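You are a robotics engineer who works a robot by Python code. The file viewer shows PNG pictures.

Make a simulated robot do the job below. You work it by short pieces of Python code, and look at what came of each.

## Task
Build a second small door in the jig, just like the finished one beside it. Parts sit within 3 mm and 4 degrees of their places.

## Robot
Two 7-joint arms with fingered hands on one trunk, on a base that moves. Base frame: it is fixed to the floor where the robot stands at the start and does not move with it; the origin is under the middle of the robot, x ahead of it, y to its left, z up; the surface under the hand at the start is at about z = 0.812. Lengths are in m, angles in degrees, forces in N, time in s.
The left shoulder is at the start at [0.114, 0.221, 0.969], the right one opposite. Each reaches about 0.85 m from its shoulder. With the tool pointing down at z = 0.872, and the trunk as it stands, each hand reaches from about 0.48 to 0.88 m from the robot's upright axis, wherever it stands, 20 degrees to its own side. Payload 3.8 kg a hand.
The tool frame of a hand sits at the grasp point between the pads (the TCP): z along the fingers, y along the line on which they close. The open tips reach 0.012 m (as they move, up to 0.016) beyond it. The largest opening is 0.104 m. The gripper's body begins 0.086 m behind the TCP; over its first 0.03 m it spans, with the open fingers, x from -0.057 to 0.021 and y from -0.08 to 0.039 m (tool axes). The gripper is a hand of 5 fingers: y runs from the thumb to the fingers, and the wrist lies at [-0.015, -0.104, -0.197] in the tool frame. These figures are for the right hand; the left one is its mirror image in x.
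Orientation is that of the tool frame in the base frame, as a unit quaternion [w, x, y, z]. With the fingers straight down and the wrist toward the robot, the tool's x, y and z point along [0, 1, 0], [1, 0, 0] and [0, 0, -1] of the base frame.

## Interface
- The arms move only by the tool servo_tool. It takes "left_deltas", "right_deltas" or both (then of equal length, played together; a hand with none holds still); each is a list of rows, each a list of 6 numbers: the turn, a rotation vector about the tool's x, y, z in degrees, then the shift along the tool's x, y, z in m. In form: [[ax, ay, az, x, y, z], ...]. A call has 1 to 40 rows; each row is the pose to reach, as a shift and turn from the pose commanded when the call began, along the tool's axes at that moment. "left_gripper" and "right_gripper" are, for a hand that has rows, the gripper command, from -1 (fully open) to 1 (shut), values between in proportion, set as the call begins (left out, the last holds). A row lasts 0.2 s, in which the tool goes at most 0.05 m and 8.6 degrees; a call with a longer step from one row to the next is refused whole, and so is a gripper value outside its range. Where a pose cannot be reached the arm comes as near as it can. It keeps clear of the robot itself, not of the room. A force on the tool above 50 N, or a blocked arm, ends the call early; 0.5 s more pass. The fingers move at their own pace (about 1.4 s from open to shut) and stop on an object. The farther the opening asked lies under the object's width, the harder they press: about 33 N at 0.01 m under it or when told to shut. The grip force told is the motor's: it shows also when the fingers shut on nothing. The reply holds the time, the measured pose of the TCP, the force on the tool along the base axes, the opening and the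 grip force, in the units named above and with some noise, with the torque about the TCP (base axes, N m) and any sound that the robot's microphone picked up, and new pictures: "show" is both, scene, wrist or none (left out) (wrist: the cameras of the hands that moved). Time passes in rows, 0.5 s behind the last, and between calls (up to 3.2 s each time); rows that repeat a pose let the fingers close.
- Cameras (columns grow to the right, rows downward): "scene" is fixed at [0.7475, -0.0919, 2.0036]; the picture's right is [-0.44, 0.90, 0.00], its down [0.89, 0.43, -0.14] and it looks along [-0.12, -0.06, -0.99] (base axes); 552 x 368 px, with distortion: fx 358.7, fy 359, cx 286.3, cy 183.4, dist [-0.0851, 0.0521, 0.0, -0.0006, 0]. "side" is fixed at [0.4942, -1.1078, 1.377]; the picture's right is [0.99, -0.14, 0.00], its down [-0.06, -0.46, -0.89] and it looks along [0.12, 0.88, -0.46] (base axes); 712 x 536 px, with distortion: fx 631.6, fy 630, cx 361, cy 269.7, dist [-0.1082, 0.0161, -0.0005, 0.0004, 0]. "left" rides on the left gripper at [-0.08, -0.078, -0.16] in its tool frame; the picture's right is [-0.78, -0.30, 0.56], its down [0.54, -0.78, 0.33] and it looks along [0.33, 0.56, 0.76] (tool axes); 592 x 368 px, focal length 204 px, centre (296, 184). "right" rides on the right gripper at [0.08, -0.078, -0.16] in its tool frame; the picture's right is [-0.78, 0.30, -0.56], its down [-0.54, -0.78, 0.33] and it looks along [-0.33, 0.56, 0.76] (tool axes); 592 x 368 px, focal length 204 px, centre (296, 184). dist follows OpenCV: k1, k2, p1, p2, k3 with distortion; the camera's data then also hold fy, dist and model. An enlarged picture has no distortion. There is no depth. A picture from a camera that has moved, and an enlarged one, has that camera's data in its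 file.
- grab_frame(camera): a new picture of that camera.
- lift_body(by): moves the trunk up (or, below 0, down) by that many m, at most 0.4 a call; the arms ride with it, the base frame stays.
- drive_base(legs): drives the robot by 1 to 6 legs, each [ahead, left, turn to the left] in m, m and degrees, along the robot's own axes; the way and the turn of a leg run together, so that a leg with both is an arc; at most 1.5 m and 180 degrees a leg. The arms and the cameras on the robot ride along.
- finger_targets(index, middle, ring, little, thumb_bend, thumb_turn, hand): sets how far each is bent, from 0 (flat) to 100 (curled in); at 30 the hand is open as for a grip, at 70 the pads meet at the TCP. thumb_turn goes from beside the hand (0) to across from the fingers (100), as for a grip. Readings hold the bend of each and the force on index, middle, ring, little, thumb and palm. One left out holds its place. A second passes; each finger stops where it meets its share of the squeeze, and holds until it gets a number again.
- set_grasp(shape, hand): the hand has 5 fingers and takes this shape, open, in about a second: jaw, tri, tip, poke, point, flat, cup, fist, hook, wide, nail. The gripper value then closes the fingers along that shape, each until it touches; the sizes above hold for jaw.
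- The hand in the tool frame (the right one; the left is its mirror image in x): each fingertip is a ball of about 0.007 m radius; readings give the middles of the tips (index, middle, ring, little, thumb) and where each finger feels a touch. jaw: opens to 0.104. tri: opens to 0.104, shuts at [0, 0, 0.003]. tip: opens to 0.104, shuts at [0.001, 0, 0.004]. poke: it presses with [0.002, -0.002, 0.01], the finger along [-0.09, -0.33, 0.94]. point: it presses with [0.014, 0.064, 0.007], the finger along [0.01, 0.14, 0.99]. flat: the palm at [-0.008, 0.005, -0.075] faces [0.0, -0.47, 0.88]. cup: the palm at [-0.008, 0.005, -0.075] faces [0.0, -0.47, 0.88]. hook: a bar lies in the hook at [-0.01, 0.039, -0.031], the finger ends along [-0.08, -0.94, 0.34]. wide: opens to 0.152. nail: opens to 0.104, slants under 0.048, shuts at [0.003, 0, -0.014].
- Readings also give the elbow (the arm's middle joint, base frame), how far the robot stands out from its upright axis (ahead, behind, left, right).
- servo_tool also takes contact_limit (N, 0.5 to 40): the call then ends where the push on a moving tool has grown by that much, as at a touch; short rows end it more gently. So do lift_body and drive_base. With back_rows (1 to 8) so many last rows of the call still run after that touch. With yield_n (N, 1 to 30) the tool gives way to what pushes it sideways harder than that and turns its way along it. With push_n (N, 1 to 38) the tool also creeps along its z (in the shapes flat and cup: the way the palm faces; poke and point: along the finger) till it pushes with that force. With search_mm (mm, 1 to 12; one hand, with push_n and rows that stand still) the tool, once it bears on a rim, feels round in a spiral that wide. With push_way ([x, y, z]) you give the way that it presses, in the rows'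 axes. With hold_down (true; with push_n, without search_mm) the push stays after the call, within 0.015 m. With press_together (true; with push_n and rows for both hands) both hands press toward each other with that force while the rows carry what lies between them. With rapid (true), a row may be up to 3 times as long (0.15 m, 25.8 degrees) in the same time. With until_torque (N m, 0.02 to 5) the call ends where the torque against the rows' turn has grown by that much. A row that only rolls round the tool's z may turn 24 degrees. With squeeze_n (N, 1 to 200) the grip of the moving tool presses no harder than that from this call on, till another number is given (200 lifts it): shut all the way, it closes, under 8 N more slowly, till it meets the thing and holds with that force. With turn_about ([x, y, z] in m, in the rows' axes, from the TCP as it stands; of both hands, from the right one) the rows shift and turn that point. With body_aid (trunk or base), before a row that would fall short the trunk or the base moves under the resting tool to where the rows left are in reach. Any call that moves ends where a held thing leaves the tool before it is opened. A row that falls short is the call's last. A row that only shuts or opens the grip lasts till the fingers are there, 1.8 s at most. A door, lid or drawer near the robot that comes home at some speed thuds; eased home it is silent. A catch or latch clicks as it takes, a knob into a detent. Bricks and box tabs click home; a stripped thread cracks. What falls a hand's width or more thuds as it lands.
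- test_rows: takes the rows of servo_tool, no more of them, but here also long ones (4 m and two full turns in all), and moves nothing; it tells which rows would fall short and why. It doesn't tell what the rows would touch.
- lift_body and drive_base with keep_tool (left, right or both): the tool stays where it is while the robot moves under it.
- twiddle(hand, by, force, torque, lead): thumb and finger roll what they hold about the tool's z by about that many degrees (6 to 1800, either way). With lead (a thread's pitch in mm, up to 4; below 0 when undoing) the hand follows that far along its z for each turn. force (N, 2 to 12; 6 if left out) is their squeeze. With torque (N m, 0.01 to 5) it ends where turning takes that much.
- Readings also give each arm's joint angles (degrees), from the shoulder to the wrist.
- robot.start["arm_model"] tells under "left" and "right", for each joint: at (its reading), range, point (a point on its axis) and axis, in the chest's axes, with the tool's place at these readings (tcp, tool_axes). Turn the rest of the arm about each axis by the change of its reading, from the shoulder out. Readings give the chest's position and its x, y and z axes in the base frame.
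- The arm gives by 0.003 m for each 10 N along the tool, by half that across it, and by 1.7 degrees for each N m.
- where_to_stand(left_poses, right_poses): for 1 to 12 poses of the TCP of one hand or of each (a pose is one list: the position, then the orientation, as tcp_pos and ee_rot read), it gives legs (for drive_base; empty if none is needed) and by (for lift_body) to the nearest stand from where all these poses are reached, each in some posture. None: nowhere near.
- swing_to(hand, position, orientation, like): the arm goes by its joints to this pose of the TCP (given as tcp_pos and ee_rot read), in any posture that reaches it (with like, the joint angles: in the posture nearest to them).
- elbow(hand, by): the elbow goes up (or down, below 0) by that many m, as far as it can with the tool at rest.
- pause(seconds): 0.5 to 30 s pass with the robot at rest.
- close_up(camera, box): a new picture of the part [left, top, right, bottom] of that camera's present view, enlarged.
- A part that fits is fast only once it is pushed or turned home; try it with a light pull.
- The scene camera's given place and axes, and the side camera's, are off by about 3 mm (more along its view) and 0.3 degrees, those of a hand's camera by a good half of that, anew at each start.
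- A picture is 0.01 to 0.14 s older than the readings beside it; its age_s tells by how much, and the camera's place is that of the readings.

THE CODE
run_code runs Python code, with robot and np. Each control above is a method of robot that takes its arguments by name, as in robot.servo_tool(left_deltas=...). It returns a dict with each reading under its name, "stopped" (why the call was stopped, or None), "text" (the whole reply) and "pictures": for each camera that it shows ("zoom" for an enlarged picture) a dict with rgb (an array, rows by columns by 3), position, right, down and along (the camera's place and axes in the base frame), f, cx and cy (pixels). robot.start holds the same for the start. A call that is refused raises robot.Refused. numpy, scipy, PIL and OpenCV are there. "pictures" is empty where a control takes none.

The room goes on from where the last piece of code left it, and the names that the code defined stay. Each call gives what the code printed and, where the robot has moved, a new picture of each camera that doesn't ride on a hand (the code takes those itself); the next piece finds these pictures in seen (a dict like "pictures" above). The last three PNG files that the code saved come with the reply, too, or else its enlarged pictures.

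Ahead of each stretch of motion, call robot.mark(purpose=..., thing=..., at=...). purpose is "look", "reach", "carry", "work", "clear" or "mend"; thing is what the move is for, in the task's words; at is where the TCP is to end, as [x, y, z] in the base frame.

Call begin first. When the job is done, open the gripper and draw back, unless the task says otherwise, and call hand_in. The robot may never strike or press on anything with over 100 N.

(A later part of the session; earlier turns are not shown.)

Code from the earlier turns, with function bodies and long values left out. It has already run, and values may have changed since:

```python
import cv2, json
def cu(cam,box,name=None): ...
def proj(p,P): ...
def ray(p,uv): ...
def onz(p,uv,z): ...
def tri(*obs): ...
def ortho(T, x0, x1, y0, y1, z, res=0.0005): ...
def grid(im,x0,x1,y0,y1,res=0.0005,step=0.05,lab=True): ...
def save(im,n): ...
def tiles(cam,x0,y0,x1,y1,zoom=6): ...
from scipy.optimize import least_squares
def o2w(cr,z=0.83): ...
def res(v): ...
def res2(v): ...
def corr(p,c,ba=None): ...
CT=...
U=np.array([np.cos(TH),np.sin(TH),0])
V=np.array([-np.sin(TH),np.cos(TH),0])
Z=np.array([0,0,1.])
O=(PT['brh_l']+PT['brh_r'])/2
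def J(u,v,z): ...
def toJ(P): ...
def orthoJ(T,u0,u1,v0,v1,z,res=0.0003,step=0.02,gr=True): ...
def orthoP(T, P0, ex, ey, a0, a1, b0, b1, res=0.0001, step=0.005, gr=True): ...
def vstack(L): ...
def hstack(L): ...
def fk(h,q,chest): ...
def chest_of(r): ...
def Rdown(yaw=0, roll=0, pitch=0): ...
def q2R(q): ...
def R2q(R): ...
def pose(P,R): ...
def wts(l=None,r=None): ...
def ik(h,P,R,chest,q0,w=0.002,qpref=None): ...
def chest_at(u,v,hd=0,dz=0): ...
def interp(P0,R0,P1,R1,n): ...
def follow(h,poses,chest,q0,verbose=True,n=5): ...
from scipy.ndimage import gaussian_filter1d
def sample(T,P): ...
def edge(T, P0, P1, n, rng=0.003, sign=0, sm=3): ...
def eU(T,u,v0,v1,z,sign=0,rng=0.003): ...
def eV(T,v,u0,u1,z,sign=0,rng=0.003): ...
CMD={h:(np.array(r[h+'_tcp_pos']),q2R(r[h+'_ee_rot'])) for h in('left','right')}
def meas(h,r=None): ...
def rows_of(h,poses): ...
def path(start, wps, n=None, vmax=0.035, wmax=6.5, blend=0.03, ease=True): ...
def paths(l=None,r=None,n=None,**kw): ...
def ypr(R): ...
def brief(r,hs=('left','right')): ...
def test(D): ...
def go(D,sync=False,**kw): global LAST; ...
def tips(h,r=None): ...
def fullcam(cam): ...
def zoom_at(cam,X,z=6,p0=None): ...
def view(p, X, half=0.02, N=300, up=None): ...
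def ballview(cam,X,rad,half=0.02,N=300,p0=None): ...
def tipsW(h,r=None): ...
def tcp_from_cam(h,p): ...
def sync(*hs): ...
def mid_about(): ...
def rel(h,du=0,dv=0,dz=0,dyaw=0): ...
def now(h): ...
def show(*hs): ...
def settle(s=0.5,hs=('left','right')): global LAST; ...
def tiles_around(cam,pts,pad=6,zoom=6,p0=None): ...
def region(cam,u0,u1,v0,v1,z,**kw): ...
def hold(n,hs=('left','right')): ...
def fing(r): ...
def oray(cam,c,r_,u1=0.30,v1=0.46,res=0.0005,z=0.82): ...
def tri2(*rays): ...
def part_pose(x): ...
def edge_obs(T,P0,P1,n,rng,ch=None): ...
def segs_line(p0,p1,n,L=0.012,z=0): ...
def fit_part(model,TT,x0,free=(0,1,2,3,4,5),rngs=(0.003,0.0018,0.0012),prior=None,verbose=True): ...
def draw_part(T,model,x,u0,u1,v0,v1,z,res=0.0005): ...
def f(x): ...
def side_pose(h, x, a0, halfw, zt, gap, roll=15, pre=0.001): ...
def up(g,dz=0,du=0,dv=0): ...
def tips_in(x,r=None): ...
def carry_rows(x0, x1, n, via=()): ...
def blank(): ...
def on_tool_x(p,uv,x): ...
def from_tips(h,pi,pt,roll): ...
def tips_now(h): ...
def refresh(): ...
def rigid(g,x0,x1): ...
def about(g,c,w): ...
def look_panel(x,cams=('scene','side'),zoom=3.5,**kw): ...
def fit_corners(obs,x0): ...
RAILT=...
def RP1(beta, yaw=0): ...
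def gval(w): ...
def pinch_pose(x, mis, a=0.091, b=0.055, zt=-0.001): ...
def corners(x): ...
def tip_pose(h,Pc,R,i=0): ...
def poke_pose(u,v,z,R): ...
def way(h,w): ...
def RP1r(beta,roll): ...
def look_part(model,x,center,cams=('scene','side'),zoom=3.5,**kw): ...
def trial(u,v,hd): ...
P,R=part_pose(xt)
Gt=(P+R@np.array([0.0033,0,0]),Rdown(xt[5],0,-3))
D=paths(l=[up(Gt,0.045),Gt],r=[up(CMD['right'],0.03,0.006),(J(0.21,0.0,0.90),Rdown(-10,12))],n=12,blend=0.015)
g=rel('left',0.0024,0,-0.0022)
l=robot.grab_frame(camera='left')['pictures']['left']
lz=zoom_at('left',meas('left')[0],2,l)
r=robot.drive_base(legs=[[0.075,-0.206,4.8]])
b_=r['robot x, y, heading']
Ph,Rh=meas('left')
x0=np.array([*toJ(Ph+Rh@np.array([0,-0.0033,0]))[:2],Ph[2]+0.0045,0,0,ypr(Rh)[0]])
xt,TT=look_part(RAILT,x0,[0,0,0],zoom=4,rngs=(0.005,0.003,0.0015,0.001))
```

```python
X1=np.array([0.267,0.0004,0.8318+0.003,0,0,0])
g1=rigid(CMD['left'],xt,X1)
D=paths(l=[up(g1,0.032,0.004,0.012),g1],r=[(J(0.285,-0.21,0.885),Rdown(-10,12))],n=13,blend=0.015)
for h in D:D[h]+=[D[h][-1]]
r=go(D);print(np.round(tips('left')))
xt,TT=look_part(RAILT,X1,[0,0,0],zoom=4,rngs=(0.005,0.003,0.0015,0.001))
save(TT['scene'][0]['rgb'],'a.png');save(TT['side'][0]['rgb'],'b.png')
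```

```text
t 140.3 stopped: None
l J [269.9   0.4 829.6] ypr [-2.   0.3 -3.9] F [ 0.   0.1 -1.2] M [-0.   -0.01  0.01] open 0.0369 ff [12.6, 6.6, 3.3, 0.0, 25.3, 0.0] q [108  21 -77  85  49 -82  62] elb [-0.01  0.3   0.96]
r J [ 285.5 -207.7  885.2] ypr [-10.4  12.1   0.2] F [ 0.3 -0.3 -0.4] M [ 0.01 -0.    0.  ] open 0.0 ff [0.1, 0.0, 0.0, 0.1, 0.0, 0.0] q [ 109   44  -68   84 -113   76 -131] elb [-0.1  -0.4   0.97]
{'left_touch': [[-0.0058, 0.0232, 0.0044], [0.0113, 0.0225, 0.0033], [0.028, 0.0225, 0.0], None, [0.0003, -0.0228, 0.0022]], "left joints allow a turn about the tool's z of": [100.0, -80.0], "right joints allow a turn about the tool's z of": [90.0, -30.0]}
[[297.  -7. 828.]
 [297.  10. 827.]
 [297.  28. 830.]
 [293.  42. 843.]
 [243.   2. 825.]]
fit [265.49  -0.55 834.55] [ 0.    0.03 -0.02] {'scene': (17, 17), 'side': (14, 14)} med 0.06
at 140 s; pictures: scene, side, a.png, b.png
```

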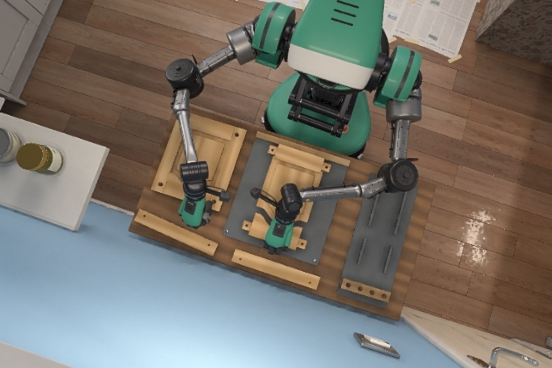

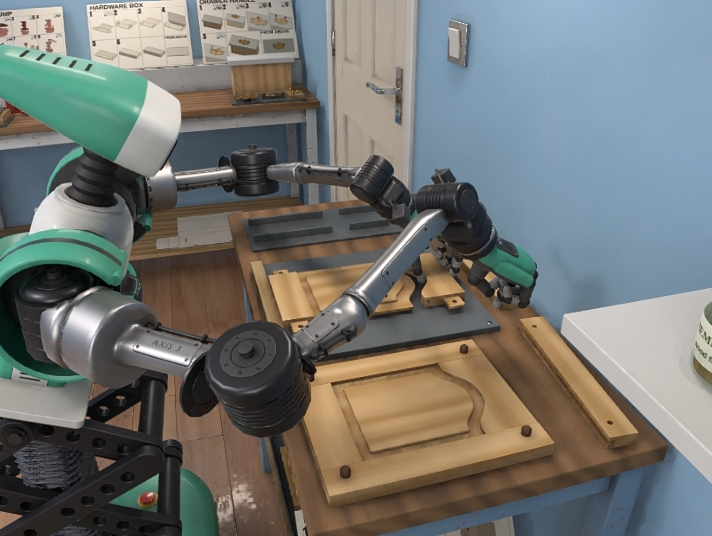

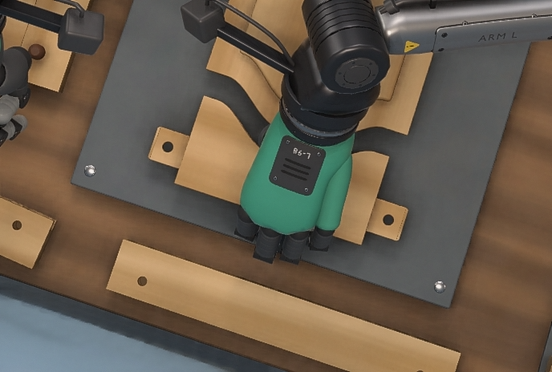

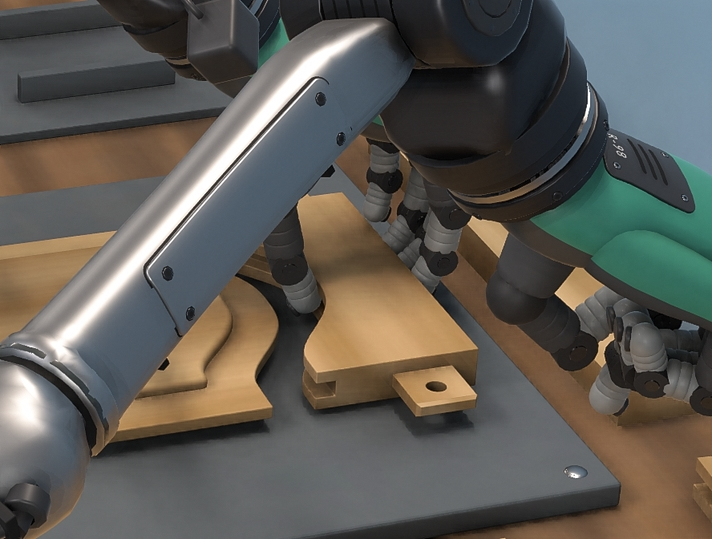

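```python
g=rel('left',0.001,0.001,-0.0034)
r=go(paths(l=[g],n=3))
robot.mark(purpose='clear',thing='top rail',at=[float(x) for x in J(0.29,0.07,0.87)])
r=go(hold(2,('left',)),left_gripper=gval(0.050));print(np.round(tips('left')))
RPl=Rdown(5,-14);RPr=Rdown(-5,14)
D=paths(l=[rel('left',0,0,0.03),(J(0.300,0.055,0.872),RPl)],r=[(J(0.305,-0.075,0.865),RPr)],n=9,blend=0.012)
r=go(D)
r=robot.set_grasp(shape='poke',hand='left');LAST=r;print(r['left_fingertips'],r['right_fingertips'])
xt,TT=look_part(RAILT,np.array([0.2665,0.0004,0.8318,0,0,0]),[0,0,0],zoom=4,free=(0,1,5))
save(TT['scene'][0]['rgb'],'a.png');save(TT['side'][0]['rgb'],'b.png')
```

```text
t 141.1 stopped: None
l J [272.    1.6 824.1] ypr [-2.   0.3 -3.9] F [-0.5  0.4 -1. ] M [-0.03 -0.03 -0.02] open 0.0369 ff [12.7, 6.6, 3.2, 0.1, 25.3, 0.1] q [108  22 -77  84  49 -82  62] elb [-0.01  0.3   0.95]
{'left_touch': [[-0.0065, 0.0235, 0.0045], [0.0108, 0.0227, 0.002], [0.0284, 0.0218, 0.0009], None, [0.0004, -0.0231, 0.0019]], "left joints allow a turn about the tool's z of": [100.0, -80.0]}
t 142.5 stopped: None
l J [272.3   1.6 823.9] ypr [-2.   0.3 -3.9] F [ 0.4 -1.1 -0.4] M [-0.02  0.05  0.01] open 0.049 ff [0.1, 0.0, 0.0, 0.1, 0.4, 0.0] q [108  22 -77  84  49 -82  62] elb [-0.01  0.3   0.96]
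{'left_mean force': [0.11, 0.16, -0.45], 'left_touch': [None, None, None, None, [-0.0045, -0.0371, 0.0115]], 'right_mean force': [-0.24, 0.09, -0.13], "left joints allow a turn about the tool's z of": [100.0, -80.0]}
[[304.  -5. 822.]
 [305.  12. 822.]
 [306.  29. 825.]
 [307.  42. 839.]
 [239.   3. 818.]]
t 144.7 stopped: None
l J [301.9  53.5 870.2] ypr [  4.8 -13.9  -0.1] F [ 0.5 -0.4 -0.3] M [-0.01 -0.01  0.  ] open 0.0494 ff [0.0, 0.0, 0.1, 0.0, 0.0, 0.0] q [106  29 -68  81  58 -78  60] elb [-0.02  0.34  0.96]
r J [304.7 -74.8 864.3] ypr [-5.4 14.   0. ] F [ 0.  -0.4 -0.4] M [-0.02  0.   -0.02] open 0.0 ff [0.1, 0.0, 0.0, 0.0, 0.0, 0.1] q [ 109   27  -72   76 -118   72 -125] elb [-0.05 -0.33  0.97]
{"left joints allow a turn about the tool's z of": [100.0, -70.0], "right joints allow a turn about the tool's z of": [70.0, -30.0]}
[[-0.0022, 0.0043, 0.0038], [0.0089, -0.003, -0.0423], [0.0252, -0.0068, -0.0492], [0.0377, -0.0077, -0.0569], [-0.0114, 0.0011, -0.0354]] [[0.0027, 0.0003, 0.003], [-0.0093, -0.0023, -0.0473], [-0.0254, -0.0066, -0.0547], [-0.0378, -0.0083, -0.0618], [0.0065, -0.0026, -0.0403]]
fit [266.76   1.09 831.8 ] [ 0.    0.   -0.27] {'scene': (12, 12), 'side': (24, 23)} med 0.07
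at 146 s; pictures: scene, side, a.png, b.png
```

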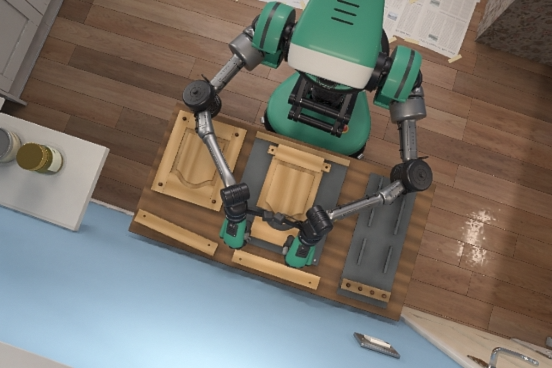

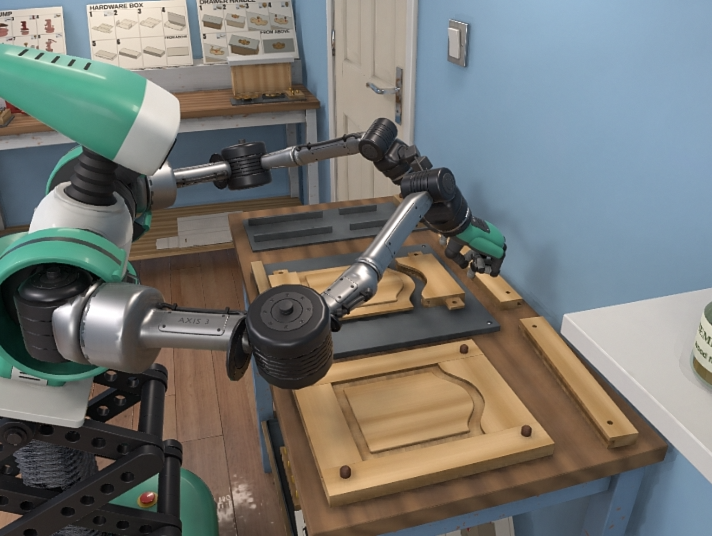

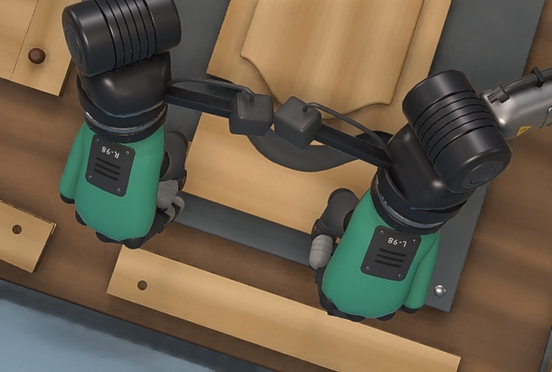

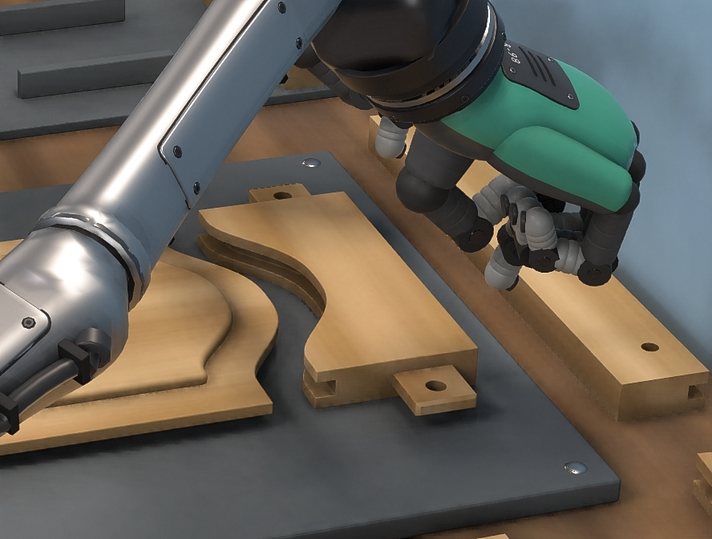

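```python
CMD['left']=meas('left');CMD['right']=meas('right')
PKs={'left':np.array([-0.0017,0.0012,0.0028]),'right':np.array([0.0020,0.0010,0.0028])}
def pk(h,u,v,z,R): return J(u,v,z)-R@PKs[h],R
RPl=Rdown(0,-18);RPr=Rdown(0,18)
a_l=pk('left',0.306,0.066,0.8255,RPl);a_r=pk('right',0.306,-0.064,0.8255,RPr)
b_l=pk('left',0.2740,0.0655,0.8255,RPl);b_r=pk('right',0.2740,-0.0645,0.8255,RPr)
robot.mark(purpose='work',thing='top rail',at=[float(x) for x in b_l[0]])
Dl=path(CMD['left'],[up(a_l,0.015),a_l],n=6,blend=0.008);Dr=path(CMD['right'],[up(a_r,0.015),a_r],n=6,blend=0.008)
r=go({'left':Dl,'right':Dr});print(np.round(tips('left')[0],1),np.round(tips('right')[0],1))
r=go(paths(l=[b_l],r=[b_r],n=10),contact_limit=5);print(np.round(tips('left')[0],1),np.round(tips('right')[0],1))
xt,TT=look_part(RAILT,np.array([0.2405,0.0004,0.8318,0,0,0]),[0,0,0],zoom=4,free=(0,1,5),rngs=(0.004,0.002,0.001))
save(TT['scene'][0]['rgb'],'a.png');save(TT['side'][0]['rgb'],'b.png')
```

```text
t 147.9 stopped: None
l J [303.   70.3 829.5] ypr [  0.1 -18.    0. ] F [0.2 0.6 0. ] M [ 0.01  0.02 -0.02] open 0.0002 ff [0.0, 0.0, 0.1, 0.0, 0.0, 0.1] q [ 99  34 -66  83  60 -69  55] elb [-0.04  0.36  0.93]
r J [305.9 -66.6 826.2] ypr [-0.1 17.6  0.3] F [ 0.1 -0.7  0.1] M [-0.02 -0.03 -0.03] open 0.0 ff [0.0, 0.1, 0.0, 0.0, 0.0, 0.1] q [ 104   28  -71   76 -115   65 -130] elb [-0.05 -0.34  0.94]
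{"left joints allow a turn about the tool's z of": [90.0, -80.0], "right joints allow a turn about the tool's z of": [80.0, -20.0]}
[303.3  67.5 827.2] [306.2 -63.1 824.2]
t 150.2 stopped: None
l J [273.   67.6 830.1] ypr [  0.1 -18.    0. ] F [-0.3 -0.5 -0.5] M [-0.   -0.01 -0.02] open 0.0002 ff [0.1, 0.1, 0.0, 0.0, 0.0, 0.0] q [ 99  38 -66  92  60 -71  60] elb [-0.05  0.38  0.93]
r J [273.4 -67.4 826.5] ypr [ 0.3 17.8  0.2] F [ 0.7  0.5 -0.3] M [-0.02 -0.03  0.01] open 0.0 ff [0.2, 0.1, 0.0, 0.0, 0.1, 0.0] q [ 103   33  -71   86 -116   67 -125] elb [-0.07 -0.36  0.94]
{"left joints allow a turn about the tool's z of": [110.0, -100.0], "right joints allow a turn about the tool's z of": [90.0, -30.0]}
[274.3  64.6 828. ] [273.7 -63.9 824.5]
fit [238.79   1.07 831.8 ] [ 0.    0.   -0.23] {'scene': (16, 16), 'side': (10, 10)} med 0.03
at 150 s; pictures: scene, side, a.png, b.png
```

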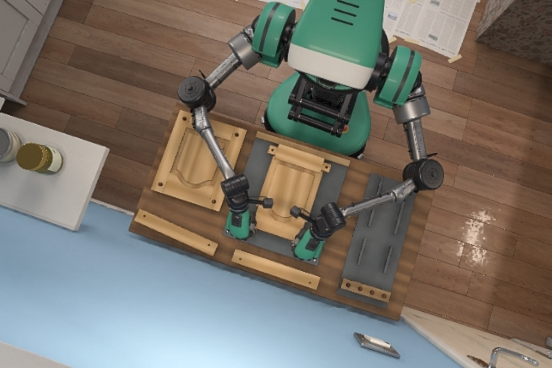

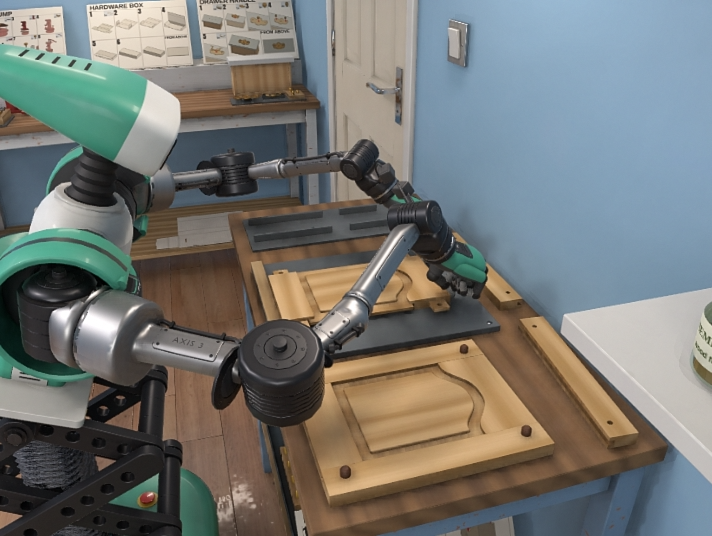

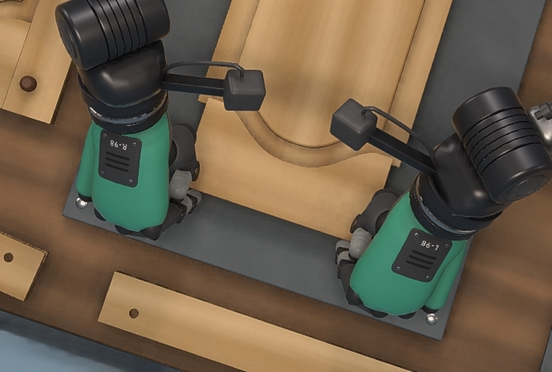

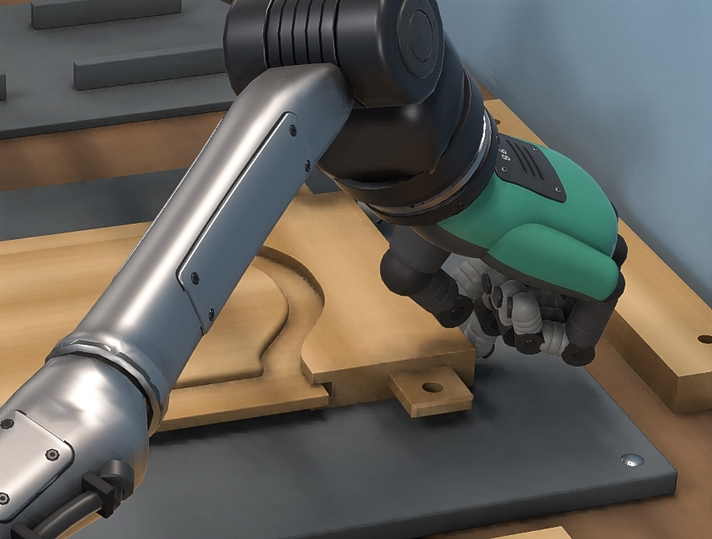

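```python
def hole(T,u,v,z,r0=0.0043,rng=0.0022,show_=False):
    c=np.array([u,v],float)
    for it in range(3):
        ang=np.linspace(0,2*np.pi,48,endpoint=False);o=np.arange(r0-rng,r0+rng,0.0001)
        P=O+(c[0]+np.cos(ang)[:,None]*o)[...,None]*U+(c[1]+np.sin(ang)[:,None]*o)[...,None]*V+z*Z
        I,ok=sample(T,P)
        if ok.mean()<0.99:return None
        g=gaussian_filter1d(I[...,0],2.5,axis=1,order=1,mode='nearest');kk=g.argmax(1);w=g.max(1);rr_=o[kk]
        pts=c+np.stack([np.cos(ang),np.sin(ang)],1)*rr_[:,None];w=np.clip(w/np.median(w),0,1)
        s=least_squares(lambda x:(np.linalg.norm(pts*1000-x[:2],axis=1)-x[2])*w,[*(c*1000),r0*1000],loss='cauchy',f_scale=0.1)
        c=s.x[:2]/1000;r0=s.x[2]/1000;rng=0.0012
    return np.round(np.array([*s.x[:2],2*s.x[2],np.median(np.abs(s.fun))]),2)
def holes(pts,z,cams=('scene','side'),**kw):
    out={}
    for u,v in pts:
        o={c_:hole([zoom_at(c_,J(u,v,z))],u,v,z,**kw) for c_ in cams};print((round(u*1000),round(v*1000)),o);out[(u,v)]=o
    return out
_=holes([(0,0.095),(0,-0.095),(0.239,0.096),(0.2385,-0.094)],0.8256)
_=holes([(0.376,0.1572),(0.3749,-0.0811),(0.3644,-0.1935),(0.3427,-0.4312)],0.8198,r0=0.004)
rr=robot.grab_frame(camera='right')['pictures']['right'];save(cv2.resize(rr['rgb'],None,fx=2,fy=2,interpolation=cv2.INTER_CUBIC),'a.png')
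save(zoom_at('side',J(0.345,-0.41,0.81))['rgb'],'b.png')
```

```text
(0, 95) {'scene': array([-0.22, 95.22,  8.94,  0.02]), 'side': array([ 0.01, 95.18,  8.95,  0.09])}
(0, -95) {'scene': array([ -0.49, -95.27,   8.99,   0.04]), 'side': array([  0.53, -96.4 ,   6.42,   0.19])}
(239, 96) {'scene': array([238.18,  95.81,   7.95,   0.25]), 'side': array([239.27,  96.08,  10.09,   0.35])}
(238, -94) {'scene': array([238.95, -93.75,   7.75,   0.08]), 'side': array([238.71, -94.29,   8.71,   0.07])}
(376, 157) {'scene': array([376.32, 157.38,   7.86,   0.01]), 'side': array([376.32, 157.39,   7.9 ,   0.04])}
(375, -81) {'scene': array([375.28, -80.98,   7.84,   0.  ]), 'side': array([375.25, -81.1 ,   7.85,   0.01])}
(364, -194) {'scene': array([ 364.77, -193.57,    7.85,    0.  ]), 'side': array([ 364.69, -193.37,    7.85,    0.  ])}
(343, -431) {'scene': array([ 343.24, -431.3 ,    7.84,    0.01]), 'side': array([ 343.17, -430.79,    7.87,    0.  ])}
at 150 s; pictures: a.png, b.png
```

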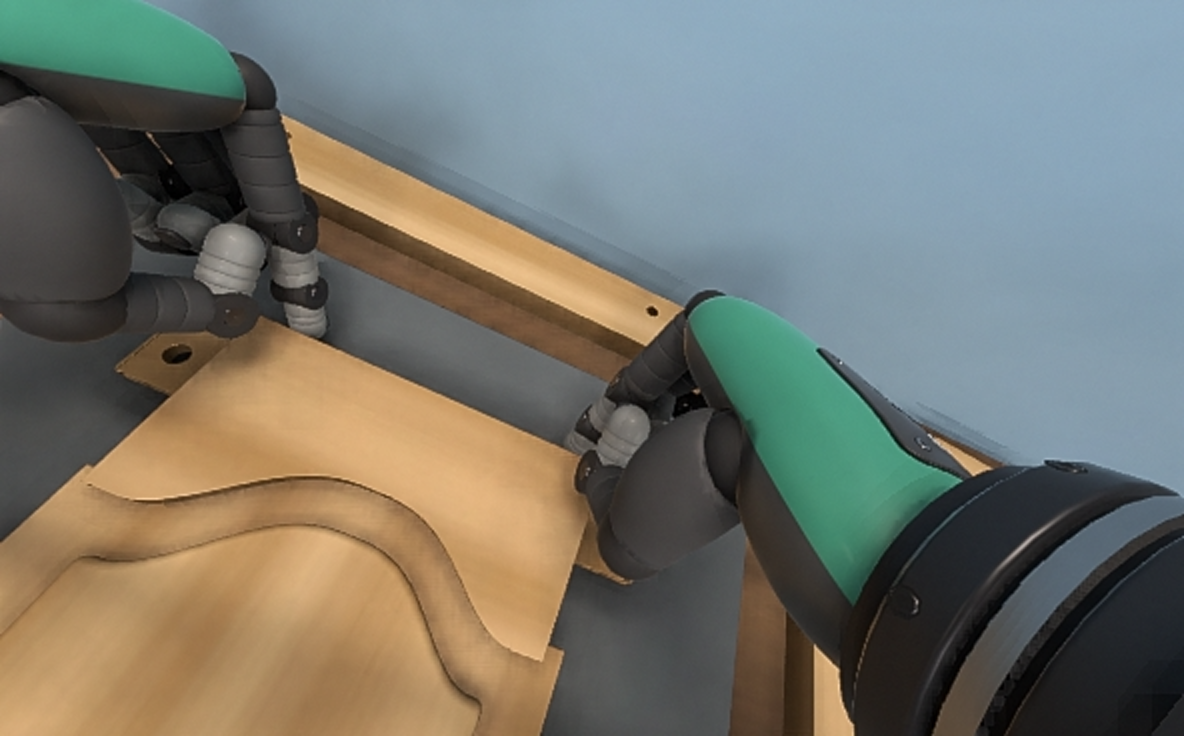

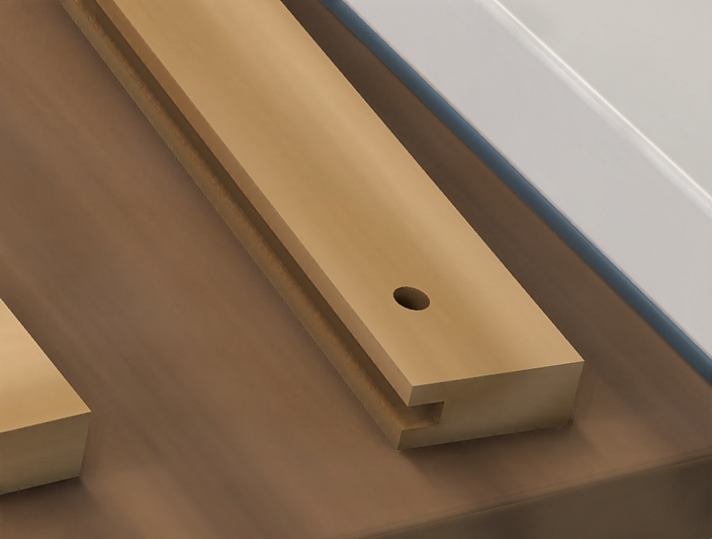

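```python
r=go(paths(l=[rel('left',-0.0009)],r=[rel('right',-0.0006)],n=2))
xt,TT=look_part(RAILT,xt,[0,0,0],zoom=4,free=(0,1,5),rngs=(0.002,0.001))
print('tenons',xt[0]*1000-95*np.radians(xt[5]),xt[0]*1000+95*np.radians(xt[5]))
```

```text
t 150.8 stopped: None
l J [272.2  68.9 828. ] ypr [  0.1 -18.    0. ] F [ 0.6 -0.1  0.1] M [-0.01  0.01 -0.03] open 0.0002 ff [0.2, 0.1, 0.1, 0.0, 0.0, 0.0] q [ 99  38 -66  92  60 -71  60] elb [-0.05  0.38  0.93]
r J [271.  -67.1 827.1] ypr [ 0.3 17.8  0.2] F [ 0.3 -0.5 -0.7] M [-0.02  0.01 -0.01] open 0.0 ff [0.3, 0.0, 0.1, 0.1, 0.1, 0.0] q [ 103   34  -71   87 -116   67 -125] elb [-0.07 -0.36  0.94]
{"left joints allow a turn about the tool's z of": [110.0, -100.0], "right joints allow a turn about the tool's z of": [90.0, -30.0]}
fit [238.05   1.01 831.8 ] [ 0.    0.   -0.41] {'scene': (16, 16), 'side': (9, 9)} med 0.05
tenons 238.7192154712762 237.3712177364032
at 151 s; pictures: scene, side, 550_zoom.png, 551_zoom.png
```

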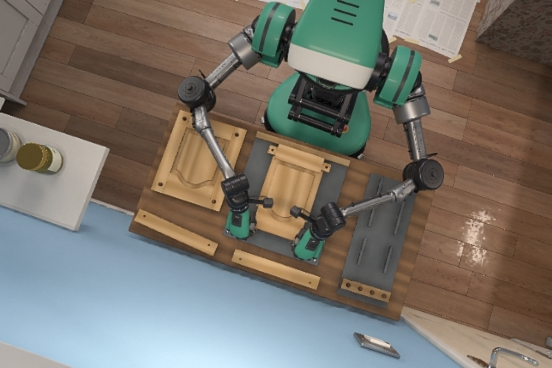

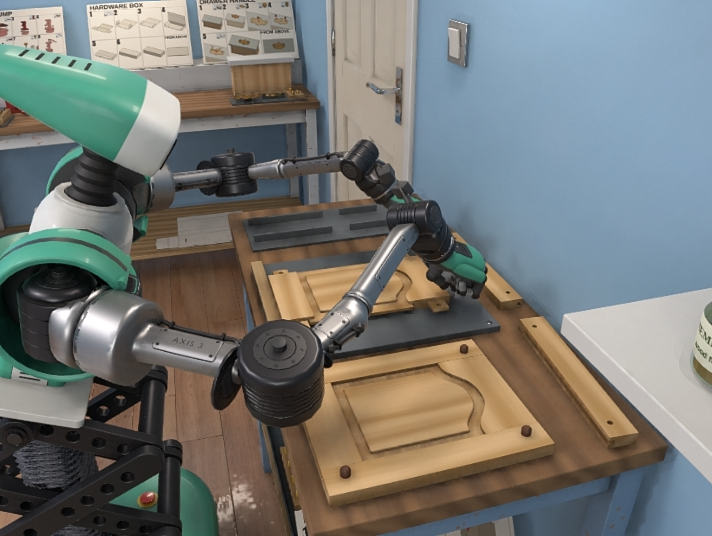

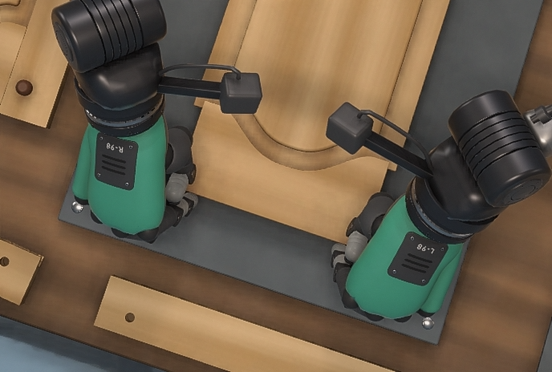

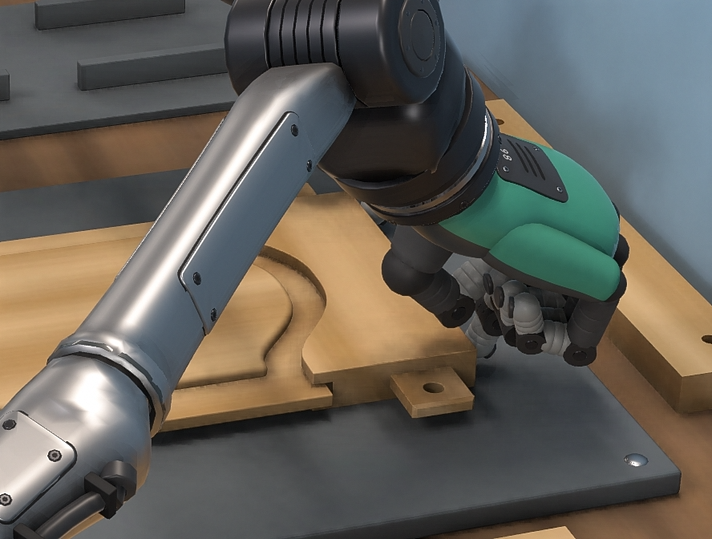

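```python
robot.mark(purpose='clear',thing='top rail',at=[float(x) for x in J(0.315,0.055,0.875)])
D=paths(l=[rel('left',0.006,0,0.004),rel('left',0.012,0,0.025),(J(0.31,0.055,0.878),Rdown(0,-8,-2))],r=[rel('right',0.006,0,0.004),rel('right',0.012,-0.004,0.025),(J(0.31,-0.20,0.878),Rdown(-3,8,-2))],n=9,blend=0.008)
r=go(D)
r=robot.set_grasp(shape='jaw',hand='left');r=robot.set_grasp(shape='jaw',hand='right');LAST=r
STILE=segs_line((0.021,-0.142),(0.021,0.142),(1,0))+segs_line((-0.021,-0.142),(-0.021,0.142),(-1,0))+segs_line((-0.018,0.1452),(0.018,0.1452),(0,1))+segs_line((-0.018,-0.1452),(0.018,-0.1452),(0,-1))
C0={'scene':CT['S'],'side':CT['D']}
xa=fit_part(STILE,C0,[0.3698,0.0382,0.8198,0,0,-0.25],free=(0,1,2,5));xbs=fit_part(STILE,C0,[0.360,-0.3128,0.8198,0,0,-5.18],free=(0,1,2,5))
CMD['left']=meas('left');CMD['right']=meas('right')
GA=(J(0.3652,0.0382-0.003,0.8158),Rdown(-0.25,0,-3));GB=(J(0.3595,-0.3128+0.003,0.8150),Rdown(-5.18,0,-2))
XA=np.array([0.119,0.135,0.8318,0,0,-90]);XB=np.array([0.119,-0.135,0.8318,0,0,-90])
def via(x0,x1,s,du=0,dz=0): x=np.array(x0)+(np.array(x1)-np.array(x0))*s;x[0]+=du;x[2]+=dz;return x
tl=[up(GA,0.02),GA,up(GA,0.045,-0.02)]+[rigid(GA,xa,via(xa,XA,s,-0.02*(s<1),0.04*(s<1))) for s in(0.33,0.66,1)]
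tr=[up(GB,0.02),GB,up(GB,0.045,-0.02)]+[rigid(GB,xbs,via(xbs,XB,s,-0.02*(s<1),0.04*(s<1))) for s in(0.33,0.66,1)]
test({'left':tl,'right':tr})
```

```text
t 153.0 stopped: None
l J [309.7  55.8 880.2] ypr [ 0.2 -8.3 -1.8] F [-0.5 -0.9  1.1] M [-0.02  0.    0.01] open 0.0002 ff [0.1, 0.0, 0.1, 0.0, 0.0, 0.0] q [109  26 -68  77  57 -79  53] elb [-0.02  0.32  0.97]
r J [ 310.5 -200.7  878.2] ypr [-2.6  8.1 -1.9] F [ 0.2 -0.5  0. ] M [-0.02  0.   -0.03] open 0.0 ff [0.0, 0.0, 0.1, 0.0, 0.0, 0.0] q [ 109   39  -70   76 -113   72 -142] elb [-0.08 -0.38  0.97]
{"left joints allow a turn about the tool's z of": [90.0, -70.0], "right joints allow a turn about the tool's z of": [80.0, -20.0]}
fit [369.79  38.22 819.8 ] [ 0.    0.   -0.25] {'scene': (50, 50), 'side': (50, 50)} med 0.05
fit [ 359.83 -312.76  819.88] [ 0.    0.   -5.18] {'scene': (50, 48), 'side': (50, 50)} med 0.06
every row is in reach
left fingertips at the last pose, as now bent (base frame): [[0.601, -0.064, 0.827], [0.618, -0.063, 0.826], [0.634, -0.061, 0.83], [0.648, -0.053, 0.848], [0.591, 0.053, 0.822]]
right fingertips at the last pose, as now bent (base frame): [[0.656, -0.33, 0.824], [0.64, -0.335, 0.824], [0.623, -0.337, 0.828], [0.608, -0.337, 0.847], [0.635, -0.217, 0.821]]
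at 157 s; pictures: scene, side
```

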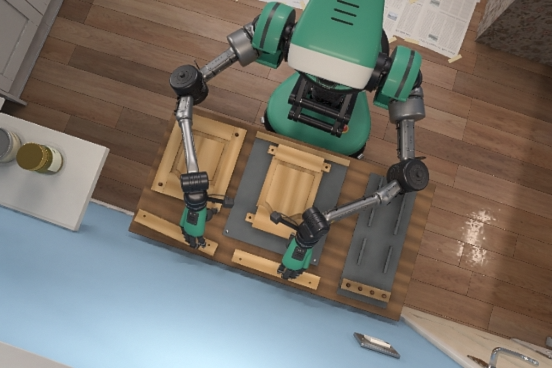

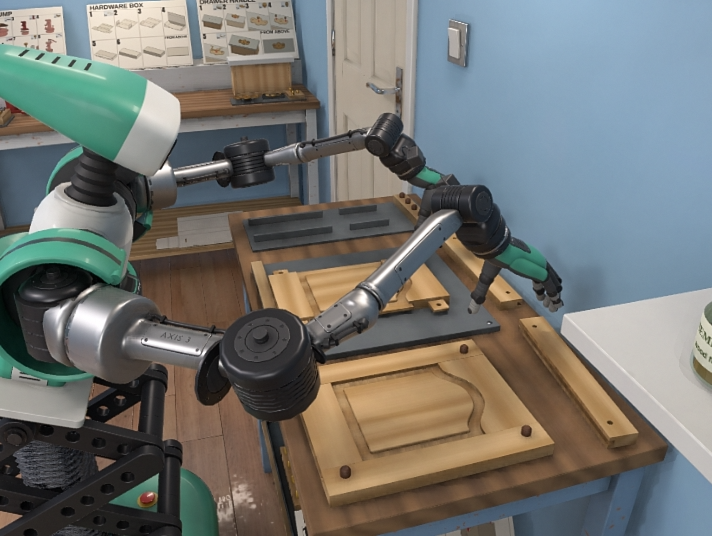

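```python
robot.mark(purpose='reach',thing='stiles',at=[float(x) for x in GA[0]])
D=paths(l=[up(GA,0.05,-0.012),up(GA,0.02,-0.002)],r=[up(GB,0.05,-0.008,0.01),up(GB,0.02,-0.001)],n=11,blend=0.012)
for h in D:D[h]+=[D[h][-1]]
r=go(D,left_gripper=gval(0.056),right_gripper=gval(0.056));print(np.round(tips('left')),np.round(tips('right')))
sl=zoom_at('scene',J(0.39,0.04,0.86));sr=zoom_at('scene',J(0.39,-0.32,0.86))
save(hstack([orthoJ([sl],0.30,0.45,-0.04,0.12,0.868,0.0003,0.01),orthoJ([sr],0.30,0.45,-0.40,-0.24,0.868,0.0003,0.01)]),'a.png')
dr=zoom_at('side',J(0.37,-0.32,0.86),5);save(dr['rgb'],'b.png')
lz=zoom_at('left',meas('left')[0],2);save(lz['rgb'],'c.png')
```

```text
t 159.8 stopped: None
l J [364.6  34.3 835. ] ypr [ 0.1  0.1 -3.1] F [ 0.1 -0.1  0. ] M [0.   0.01 0.  ] open 0.0556 ff [0.0, 0.1, 0.0, 0.1, 0.0, 0.0] q [110  13 -75  55  52 -72  46] elb [-0.    0.25  0.97]
r J [ 358.1 -310.1  834.5] ypr [-5.2 -0.2 -2.1] F [-0.9  0.  -0.1] M [ 0.   -0.04  0.01] open 0.0557 ff [0.0, 0.0, 0.0, 0.0, 0.0, 0.0] q [ 109   36  -72   56 -115   66 -158] elb [-0.07 -0.37  0.96]
{"left joints allow a turn about the tool's z of": [60.0, -40.0], "right joints allow a turn about the tool's z of": [60.0, -10.0]}
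[[399.  28. 833.]
 [400.  45. 833.]
 [401.  61. 837.]
 [400.  78. 850.]
 [329.  34. 830.]] [[ 394. -307.  832.]
 [ 392. -324.  833.]
 [ 390. -341.  835.]
 [ 391. -357.  849.]
 [ 322. -306.  830.]]
at 160 s; pictures: scene, side, a.png, b.png, c.png
```

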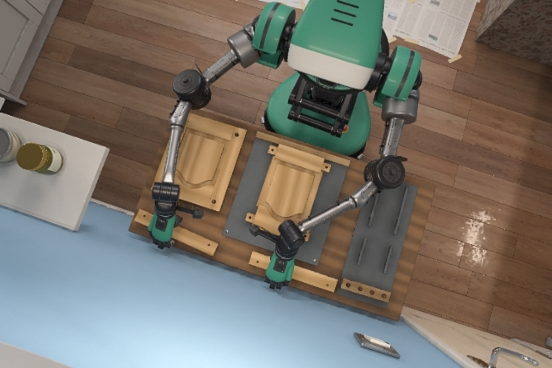

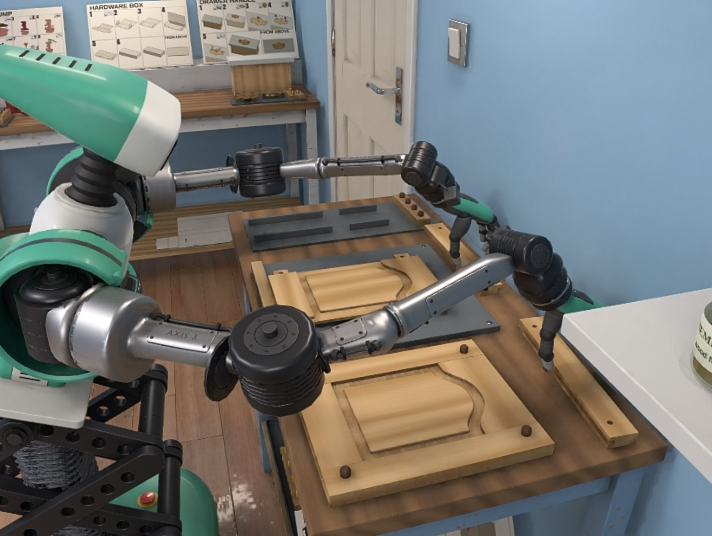

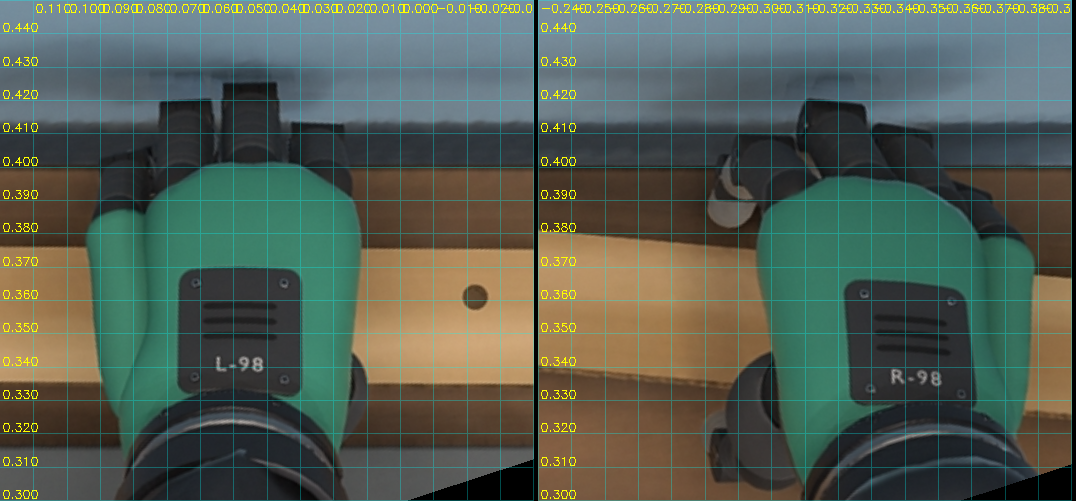

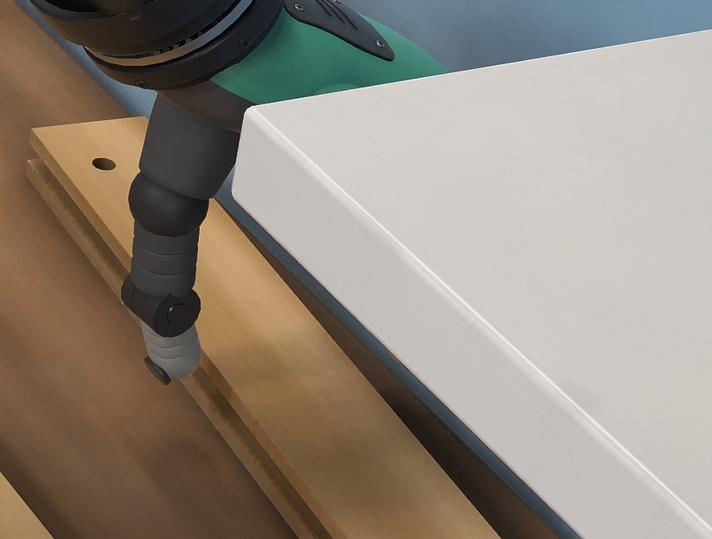

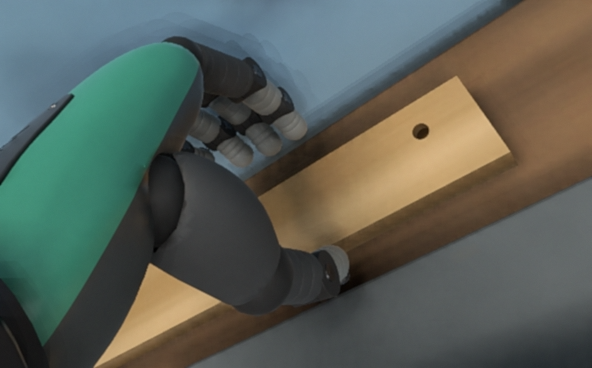

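```python
D=paths(l=[rel('left',0,0.0009,-0.0192)],r=[rel('right',0.0012,0,-0.0195)],n=5)
r=go(D,contact_limit=6);print(np.round(tips('left')),np.round(tips('right')))
if r['stopped'] is None:
    r=go(hold(4),left_gripper=gval(0.027),right_gripper=gval(0.027));print(r['left_fingertips'],r['right_fingertips'])
lz=zoom_at('left',meas('left')[0],2);rz=zoom_at('right',meas('right')[0],2);save(hstack([lz['rgb'],rz['rgb']]),'a.png')
```

```text
t 161.2 stopped: None
l J [362.5  35.4 815.5] ypr [ 0.1  0.1 -3.1] F [2.  0.8 1.7] M [-0.    0.06  0.01] open 0.054 ff [0.0, 0.1, 0.0, 0.0, 2.2, 0.0] q [108  14 -76  57  51 -71  47] elb [-0.    0.26  0.96]
r J [ 360.5 -310.1  813.8] ypr [-5.2 -0.2 -2.1] F [ 0.5 -1.3  0.7] M [-0.    0.05 -0.01] open 0.0557 ff [0.0, 0.0, 0.1, 0.0, 0.1, 0.0] q [ 107   36  -73   56 -116   64 -157] elb [-0.07 -0.37  0.96]
{'left_touch': [None, None, None, None, [-0.0006, -0.0432, 0.0021]], "left joints allow a turn about the tool's z of": [60.0, -40.0], "right joints allow a turn about the tool's z of": [60.0, -10.0]}
[[397.  29. 814.]
 [398.  47. 814.]
 [399.  62. 818.]
 [398.  79. 830.]
 [329.  36. 810.]] [[ 396. -307.  811.]
 [ 394. -324.  812.]
 [ 393. -341.  814.]
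 [ 394. -357.  828.]
 [ 325. -306.  809.]]
t 163.2 stopped: None
l J [363.3  34.8 815.3] ypr [ 0.1  0.1 -3.1] F [-0.3  0.7  0. ] M [ 0.01 -0.    0.04] open 0.0325 ff [11.7, 6.8, 2.1, 0.0, 18.4, 0.0] q [108  14 -76  57  51 -71  47] elb [-0.    0.26  0.96]
r J [ 360.7 -310.2  813.7] ypr [-5.2 -0.2 -2.1] F [ 1.1 -0.1 -1. ] M [ 0.01 -0.   -0.03] open 0.0337 ff [11.8, 6.2, 2.8, 0.0, 23.4, 0.0] q [ 107   36  -73   56 -116   64 -157] elb [-0.07 -0.37  0.96]
{'left_mean force': [0.26, 0.2, 0.25], 'left_touch': [[-0.0059, 0.0211, 0.0032], [0.0111, 0.0209, 0.0024], [0.0269, 0.0191, 0.0001], None, [-0.0009, -0.0194, 0.0033]], 'right_mean force': [-0.04, -0.14, 0.16], 'right_touch': [[0.0061, 0.0221, 0.0041], [-0.0111, 0.0209, 0.003], [-0.0275, 0.0203, -0.0003], None, [0.001, -0.0207, 0.0009]], "left joints allow a turn about the tool's z of": [60.0, -40.0], "right joints allow a turn about the tool's z of": [60.0, -10.0]}
[[-0.0066, 0.0244, 0.0039], [0.0106, 0.0251, 0.0045], [0.0271, 0.0247, 0.0005], [0.0431, 0.022, -0.0119], [-0.001, -0.0254, 0.0031]] [[0.0049, 0.0256, 0.0041], [-0.0107, 0.0252, 0.004], [-0.0276, 0.025, 0.0006], [-0.0429, 0.0222, -0.0121], [0.0008, -0.0254, 0.0024]]
at 163 s; pictures: scene, side, a.png
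```

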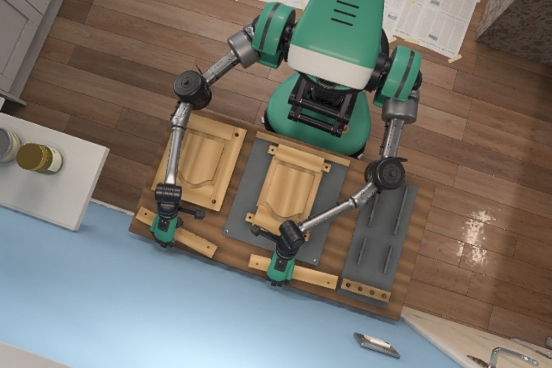

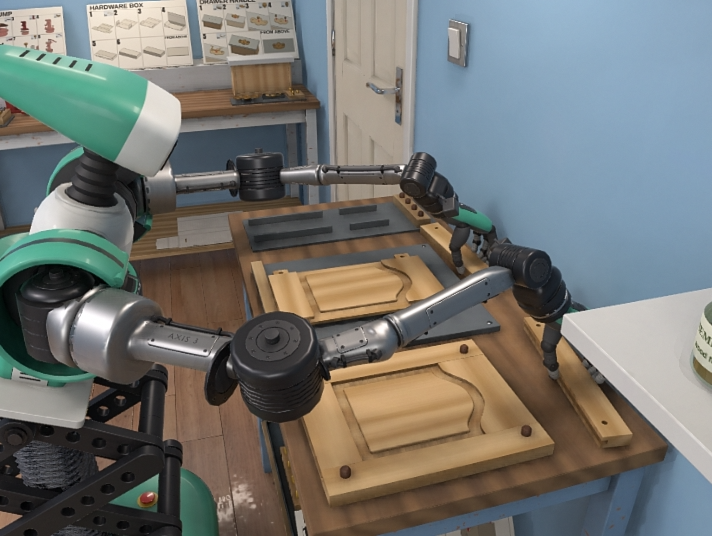

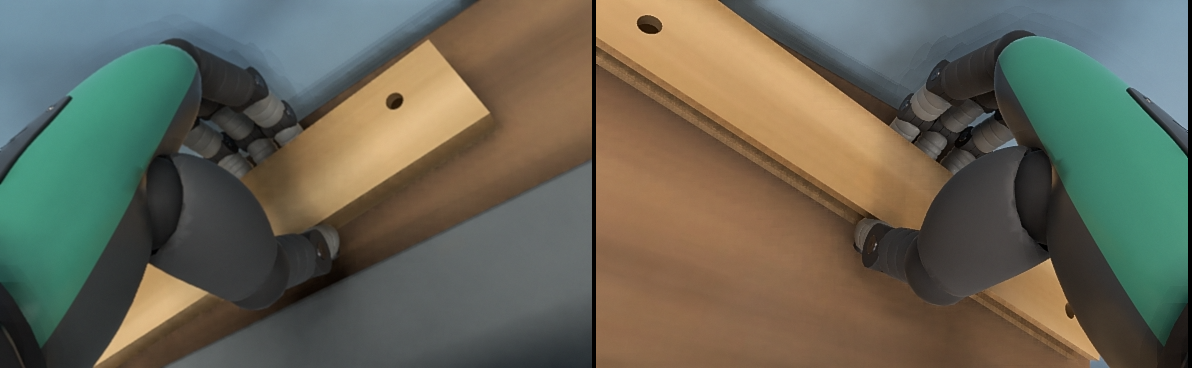

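```python
robot.mark(purpose='carry',thing='stiles',at=[float(x) for x in J(0.122,0.135,0.828)])
D=paths(l=[rel('left',-0.002,0,0.02),rel('left',-0.02,0.003,0.048)],r=[rel('right',-0.002,0,0.02),rel('right',-0.02,0.006,0.048)],n=7,blend=0.012)
r=go(D,left_gripper=gval(0.021),right_gripper=gval(0.021))
def look_stile(x,cams=('scene','side'),zoom=3.2,extra=(),**kw):
    P,R=part_pose(x);TT={c_:[zoom_at(c_,P,zoom if c_=='scene' else 3.2)] for c_ in cams}
    return fit_part(STILE,TT,x,prior=[.01,.01,.01,3,3,5],**kw),TT
def guess(h,dx,dyaw):
    P,R=meas(h);q=toJ(P+R@np.array([dx,0,0]));return np.array([q[0],q[1],P[2]+0.0055,0,0,ypr(R)[0]+dyaw])
xa,TA=look_stile(guess('left',0.003,-1.5),rngs=(0.007,0.004,0.002,0.001))
xbs,TB=look_stile(guess('right',-0.003,-3),rngs=(0.007,0.004,0.002,0.001))
save(vstack([draw_part(TA['scene'],STILE,xa,0.27,0.42,-0.14,0.22,xa[2]),draw_part(TB['scene'],STILE,xbs,0.27,0.42,-0.49,-0.13,xbs[2])]),'a.png')
save(TB['side'][0]['rgb'],'b.png')
```

```text
t 165.0 stopped: None
l J [344.2  38.  863.7] ypr [ 0.1  0.  -3.2] F [-0.5  0.2 -0.8] M [-0.1  -0.01  0.04] open 0.0291 ff [18.4, 11.9, 4.1, 0.0, 28.9, 0.0] q [111  16 -73  63  52 -78  48] elb [-0.01  0.27  0.98]
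r J [ 339.5 -304.3  862.1] ypr [-5.3 -0.2 -1.9] F [ 0.4  0.9 -1.7] M [ 0.01 -0.02 -0.01] open 0.0324 ff [16.4, 8.8, 5.0, 0.0, 34.3, 0.1] q [ 111   40  -72   63 -115   70 -155] elb [-0.08 -0.38  0.98]
{'left_touch': [[-0.0045, 0.0218, 0.0025], [0.011, 0.0203, 0.0027], [0.027, 0.0201, 0.0006], None, [-0.0004, -0.0214, 0.0025]], 'right_touch': [[0.0062, 0.0216, 0.0038], [-0.0107, 0.0207, 0.0025], [-0.0277, 0.0199, 0.0006], None, [0.0007, -0.0216, 0.001]], "left joints allow a turn about the tool's z of": [70.0, -50.0], "right joints allow a turn about the tool's z of": [70.0, -10.0]}
fit [341.38  69.29 868.1 ] [-3.49 -4.07  2.36] {'scene': (29, 29), 'side': (14, 14)} med 0.1
fit [ 338.8  -307.38  868.42] [-0.59  0.89 -7.35] {'scene': (34, 33), 'side': (21, 21)} med 0.07
at 165 s; pictures: scene, side, a.png, b.png
```

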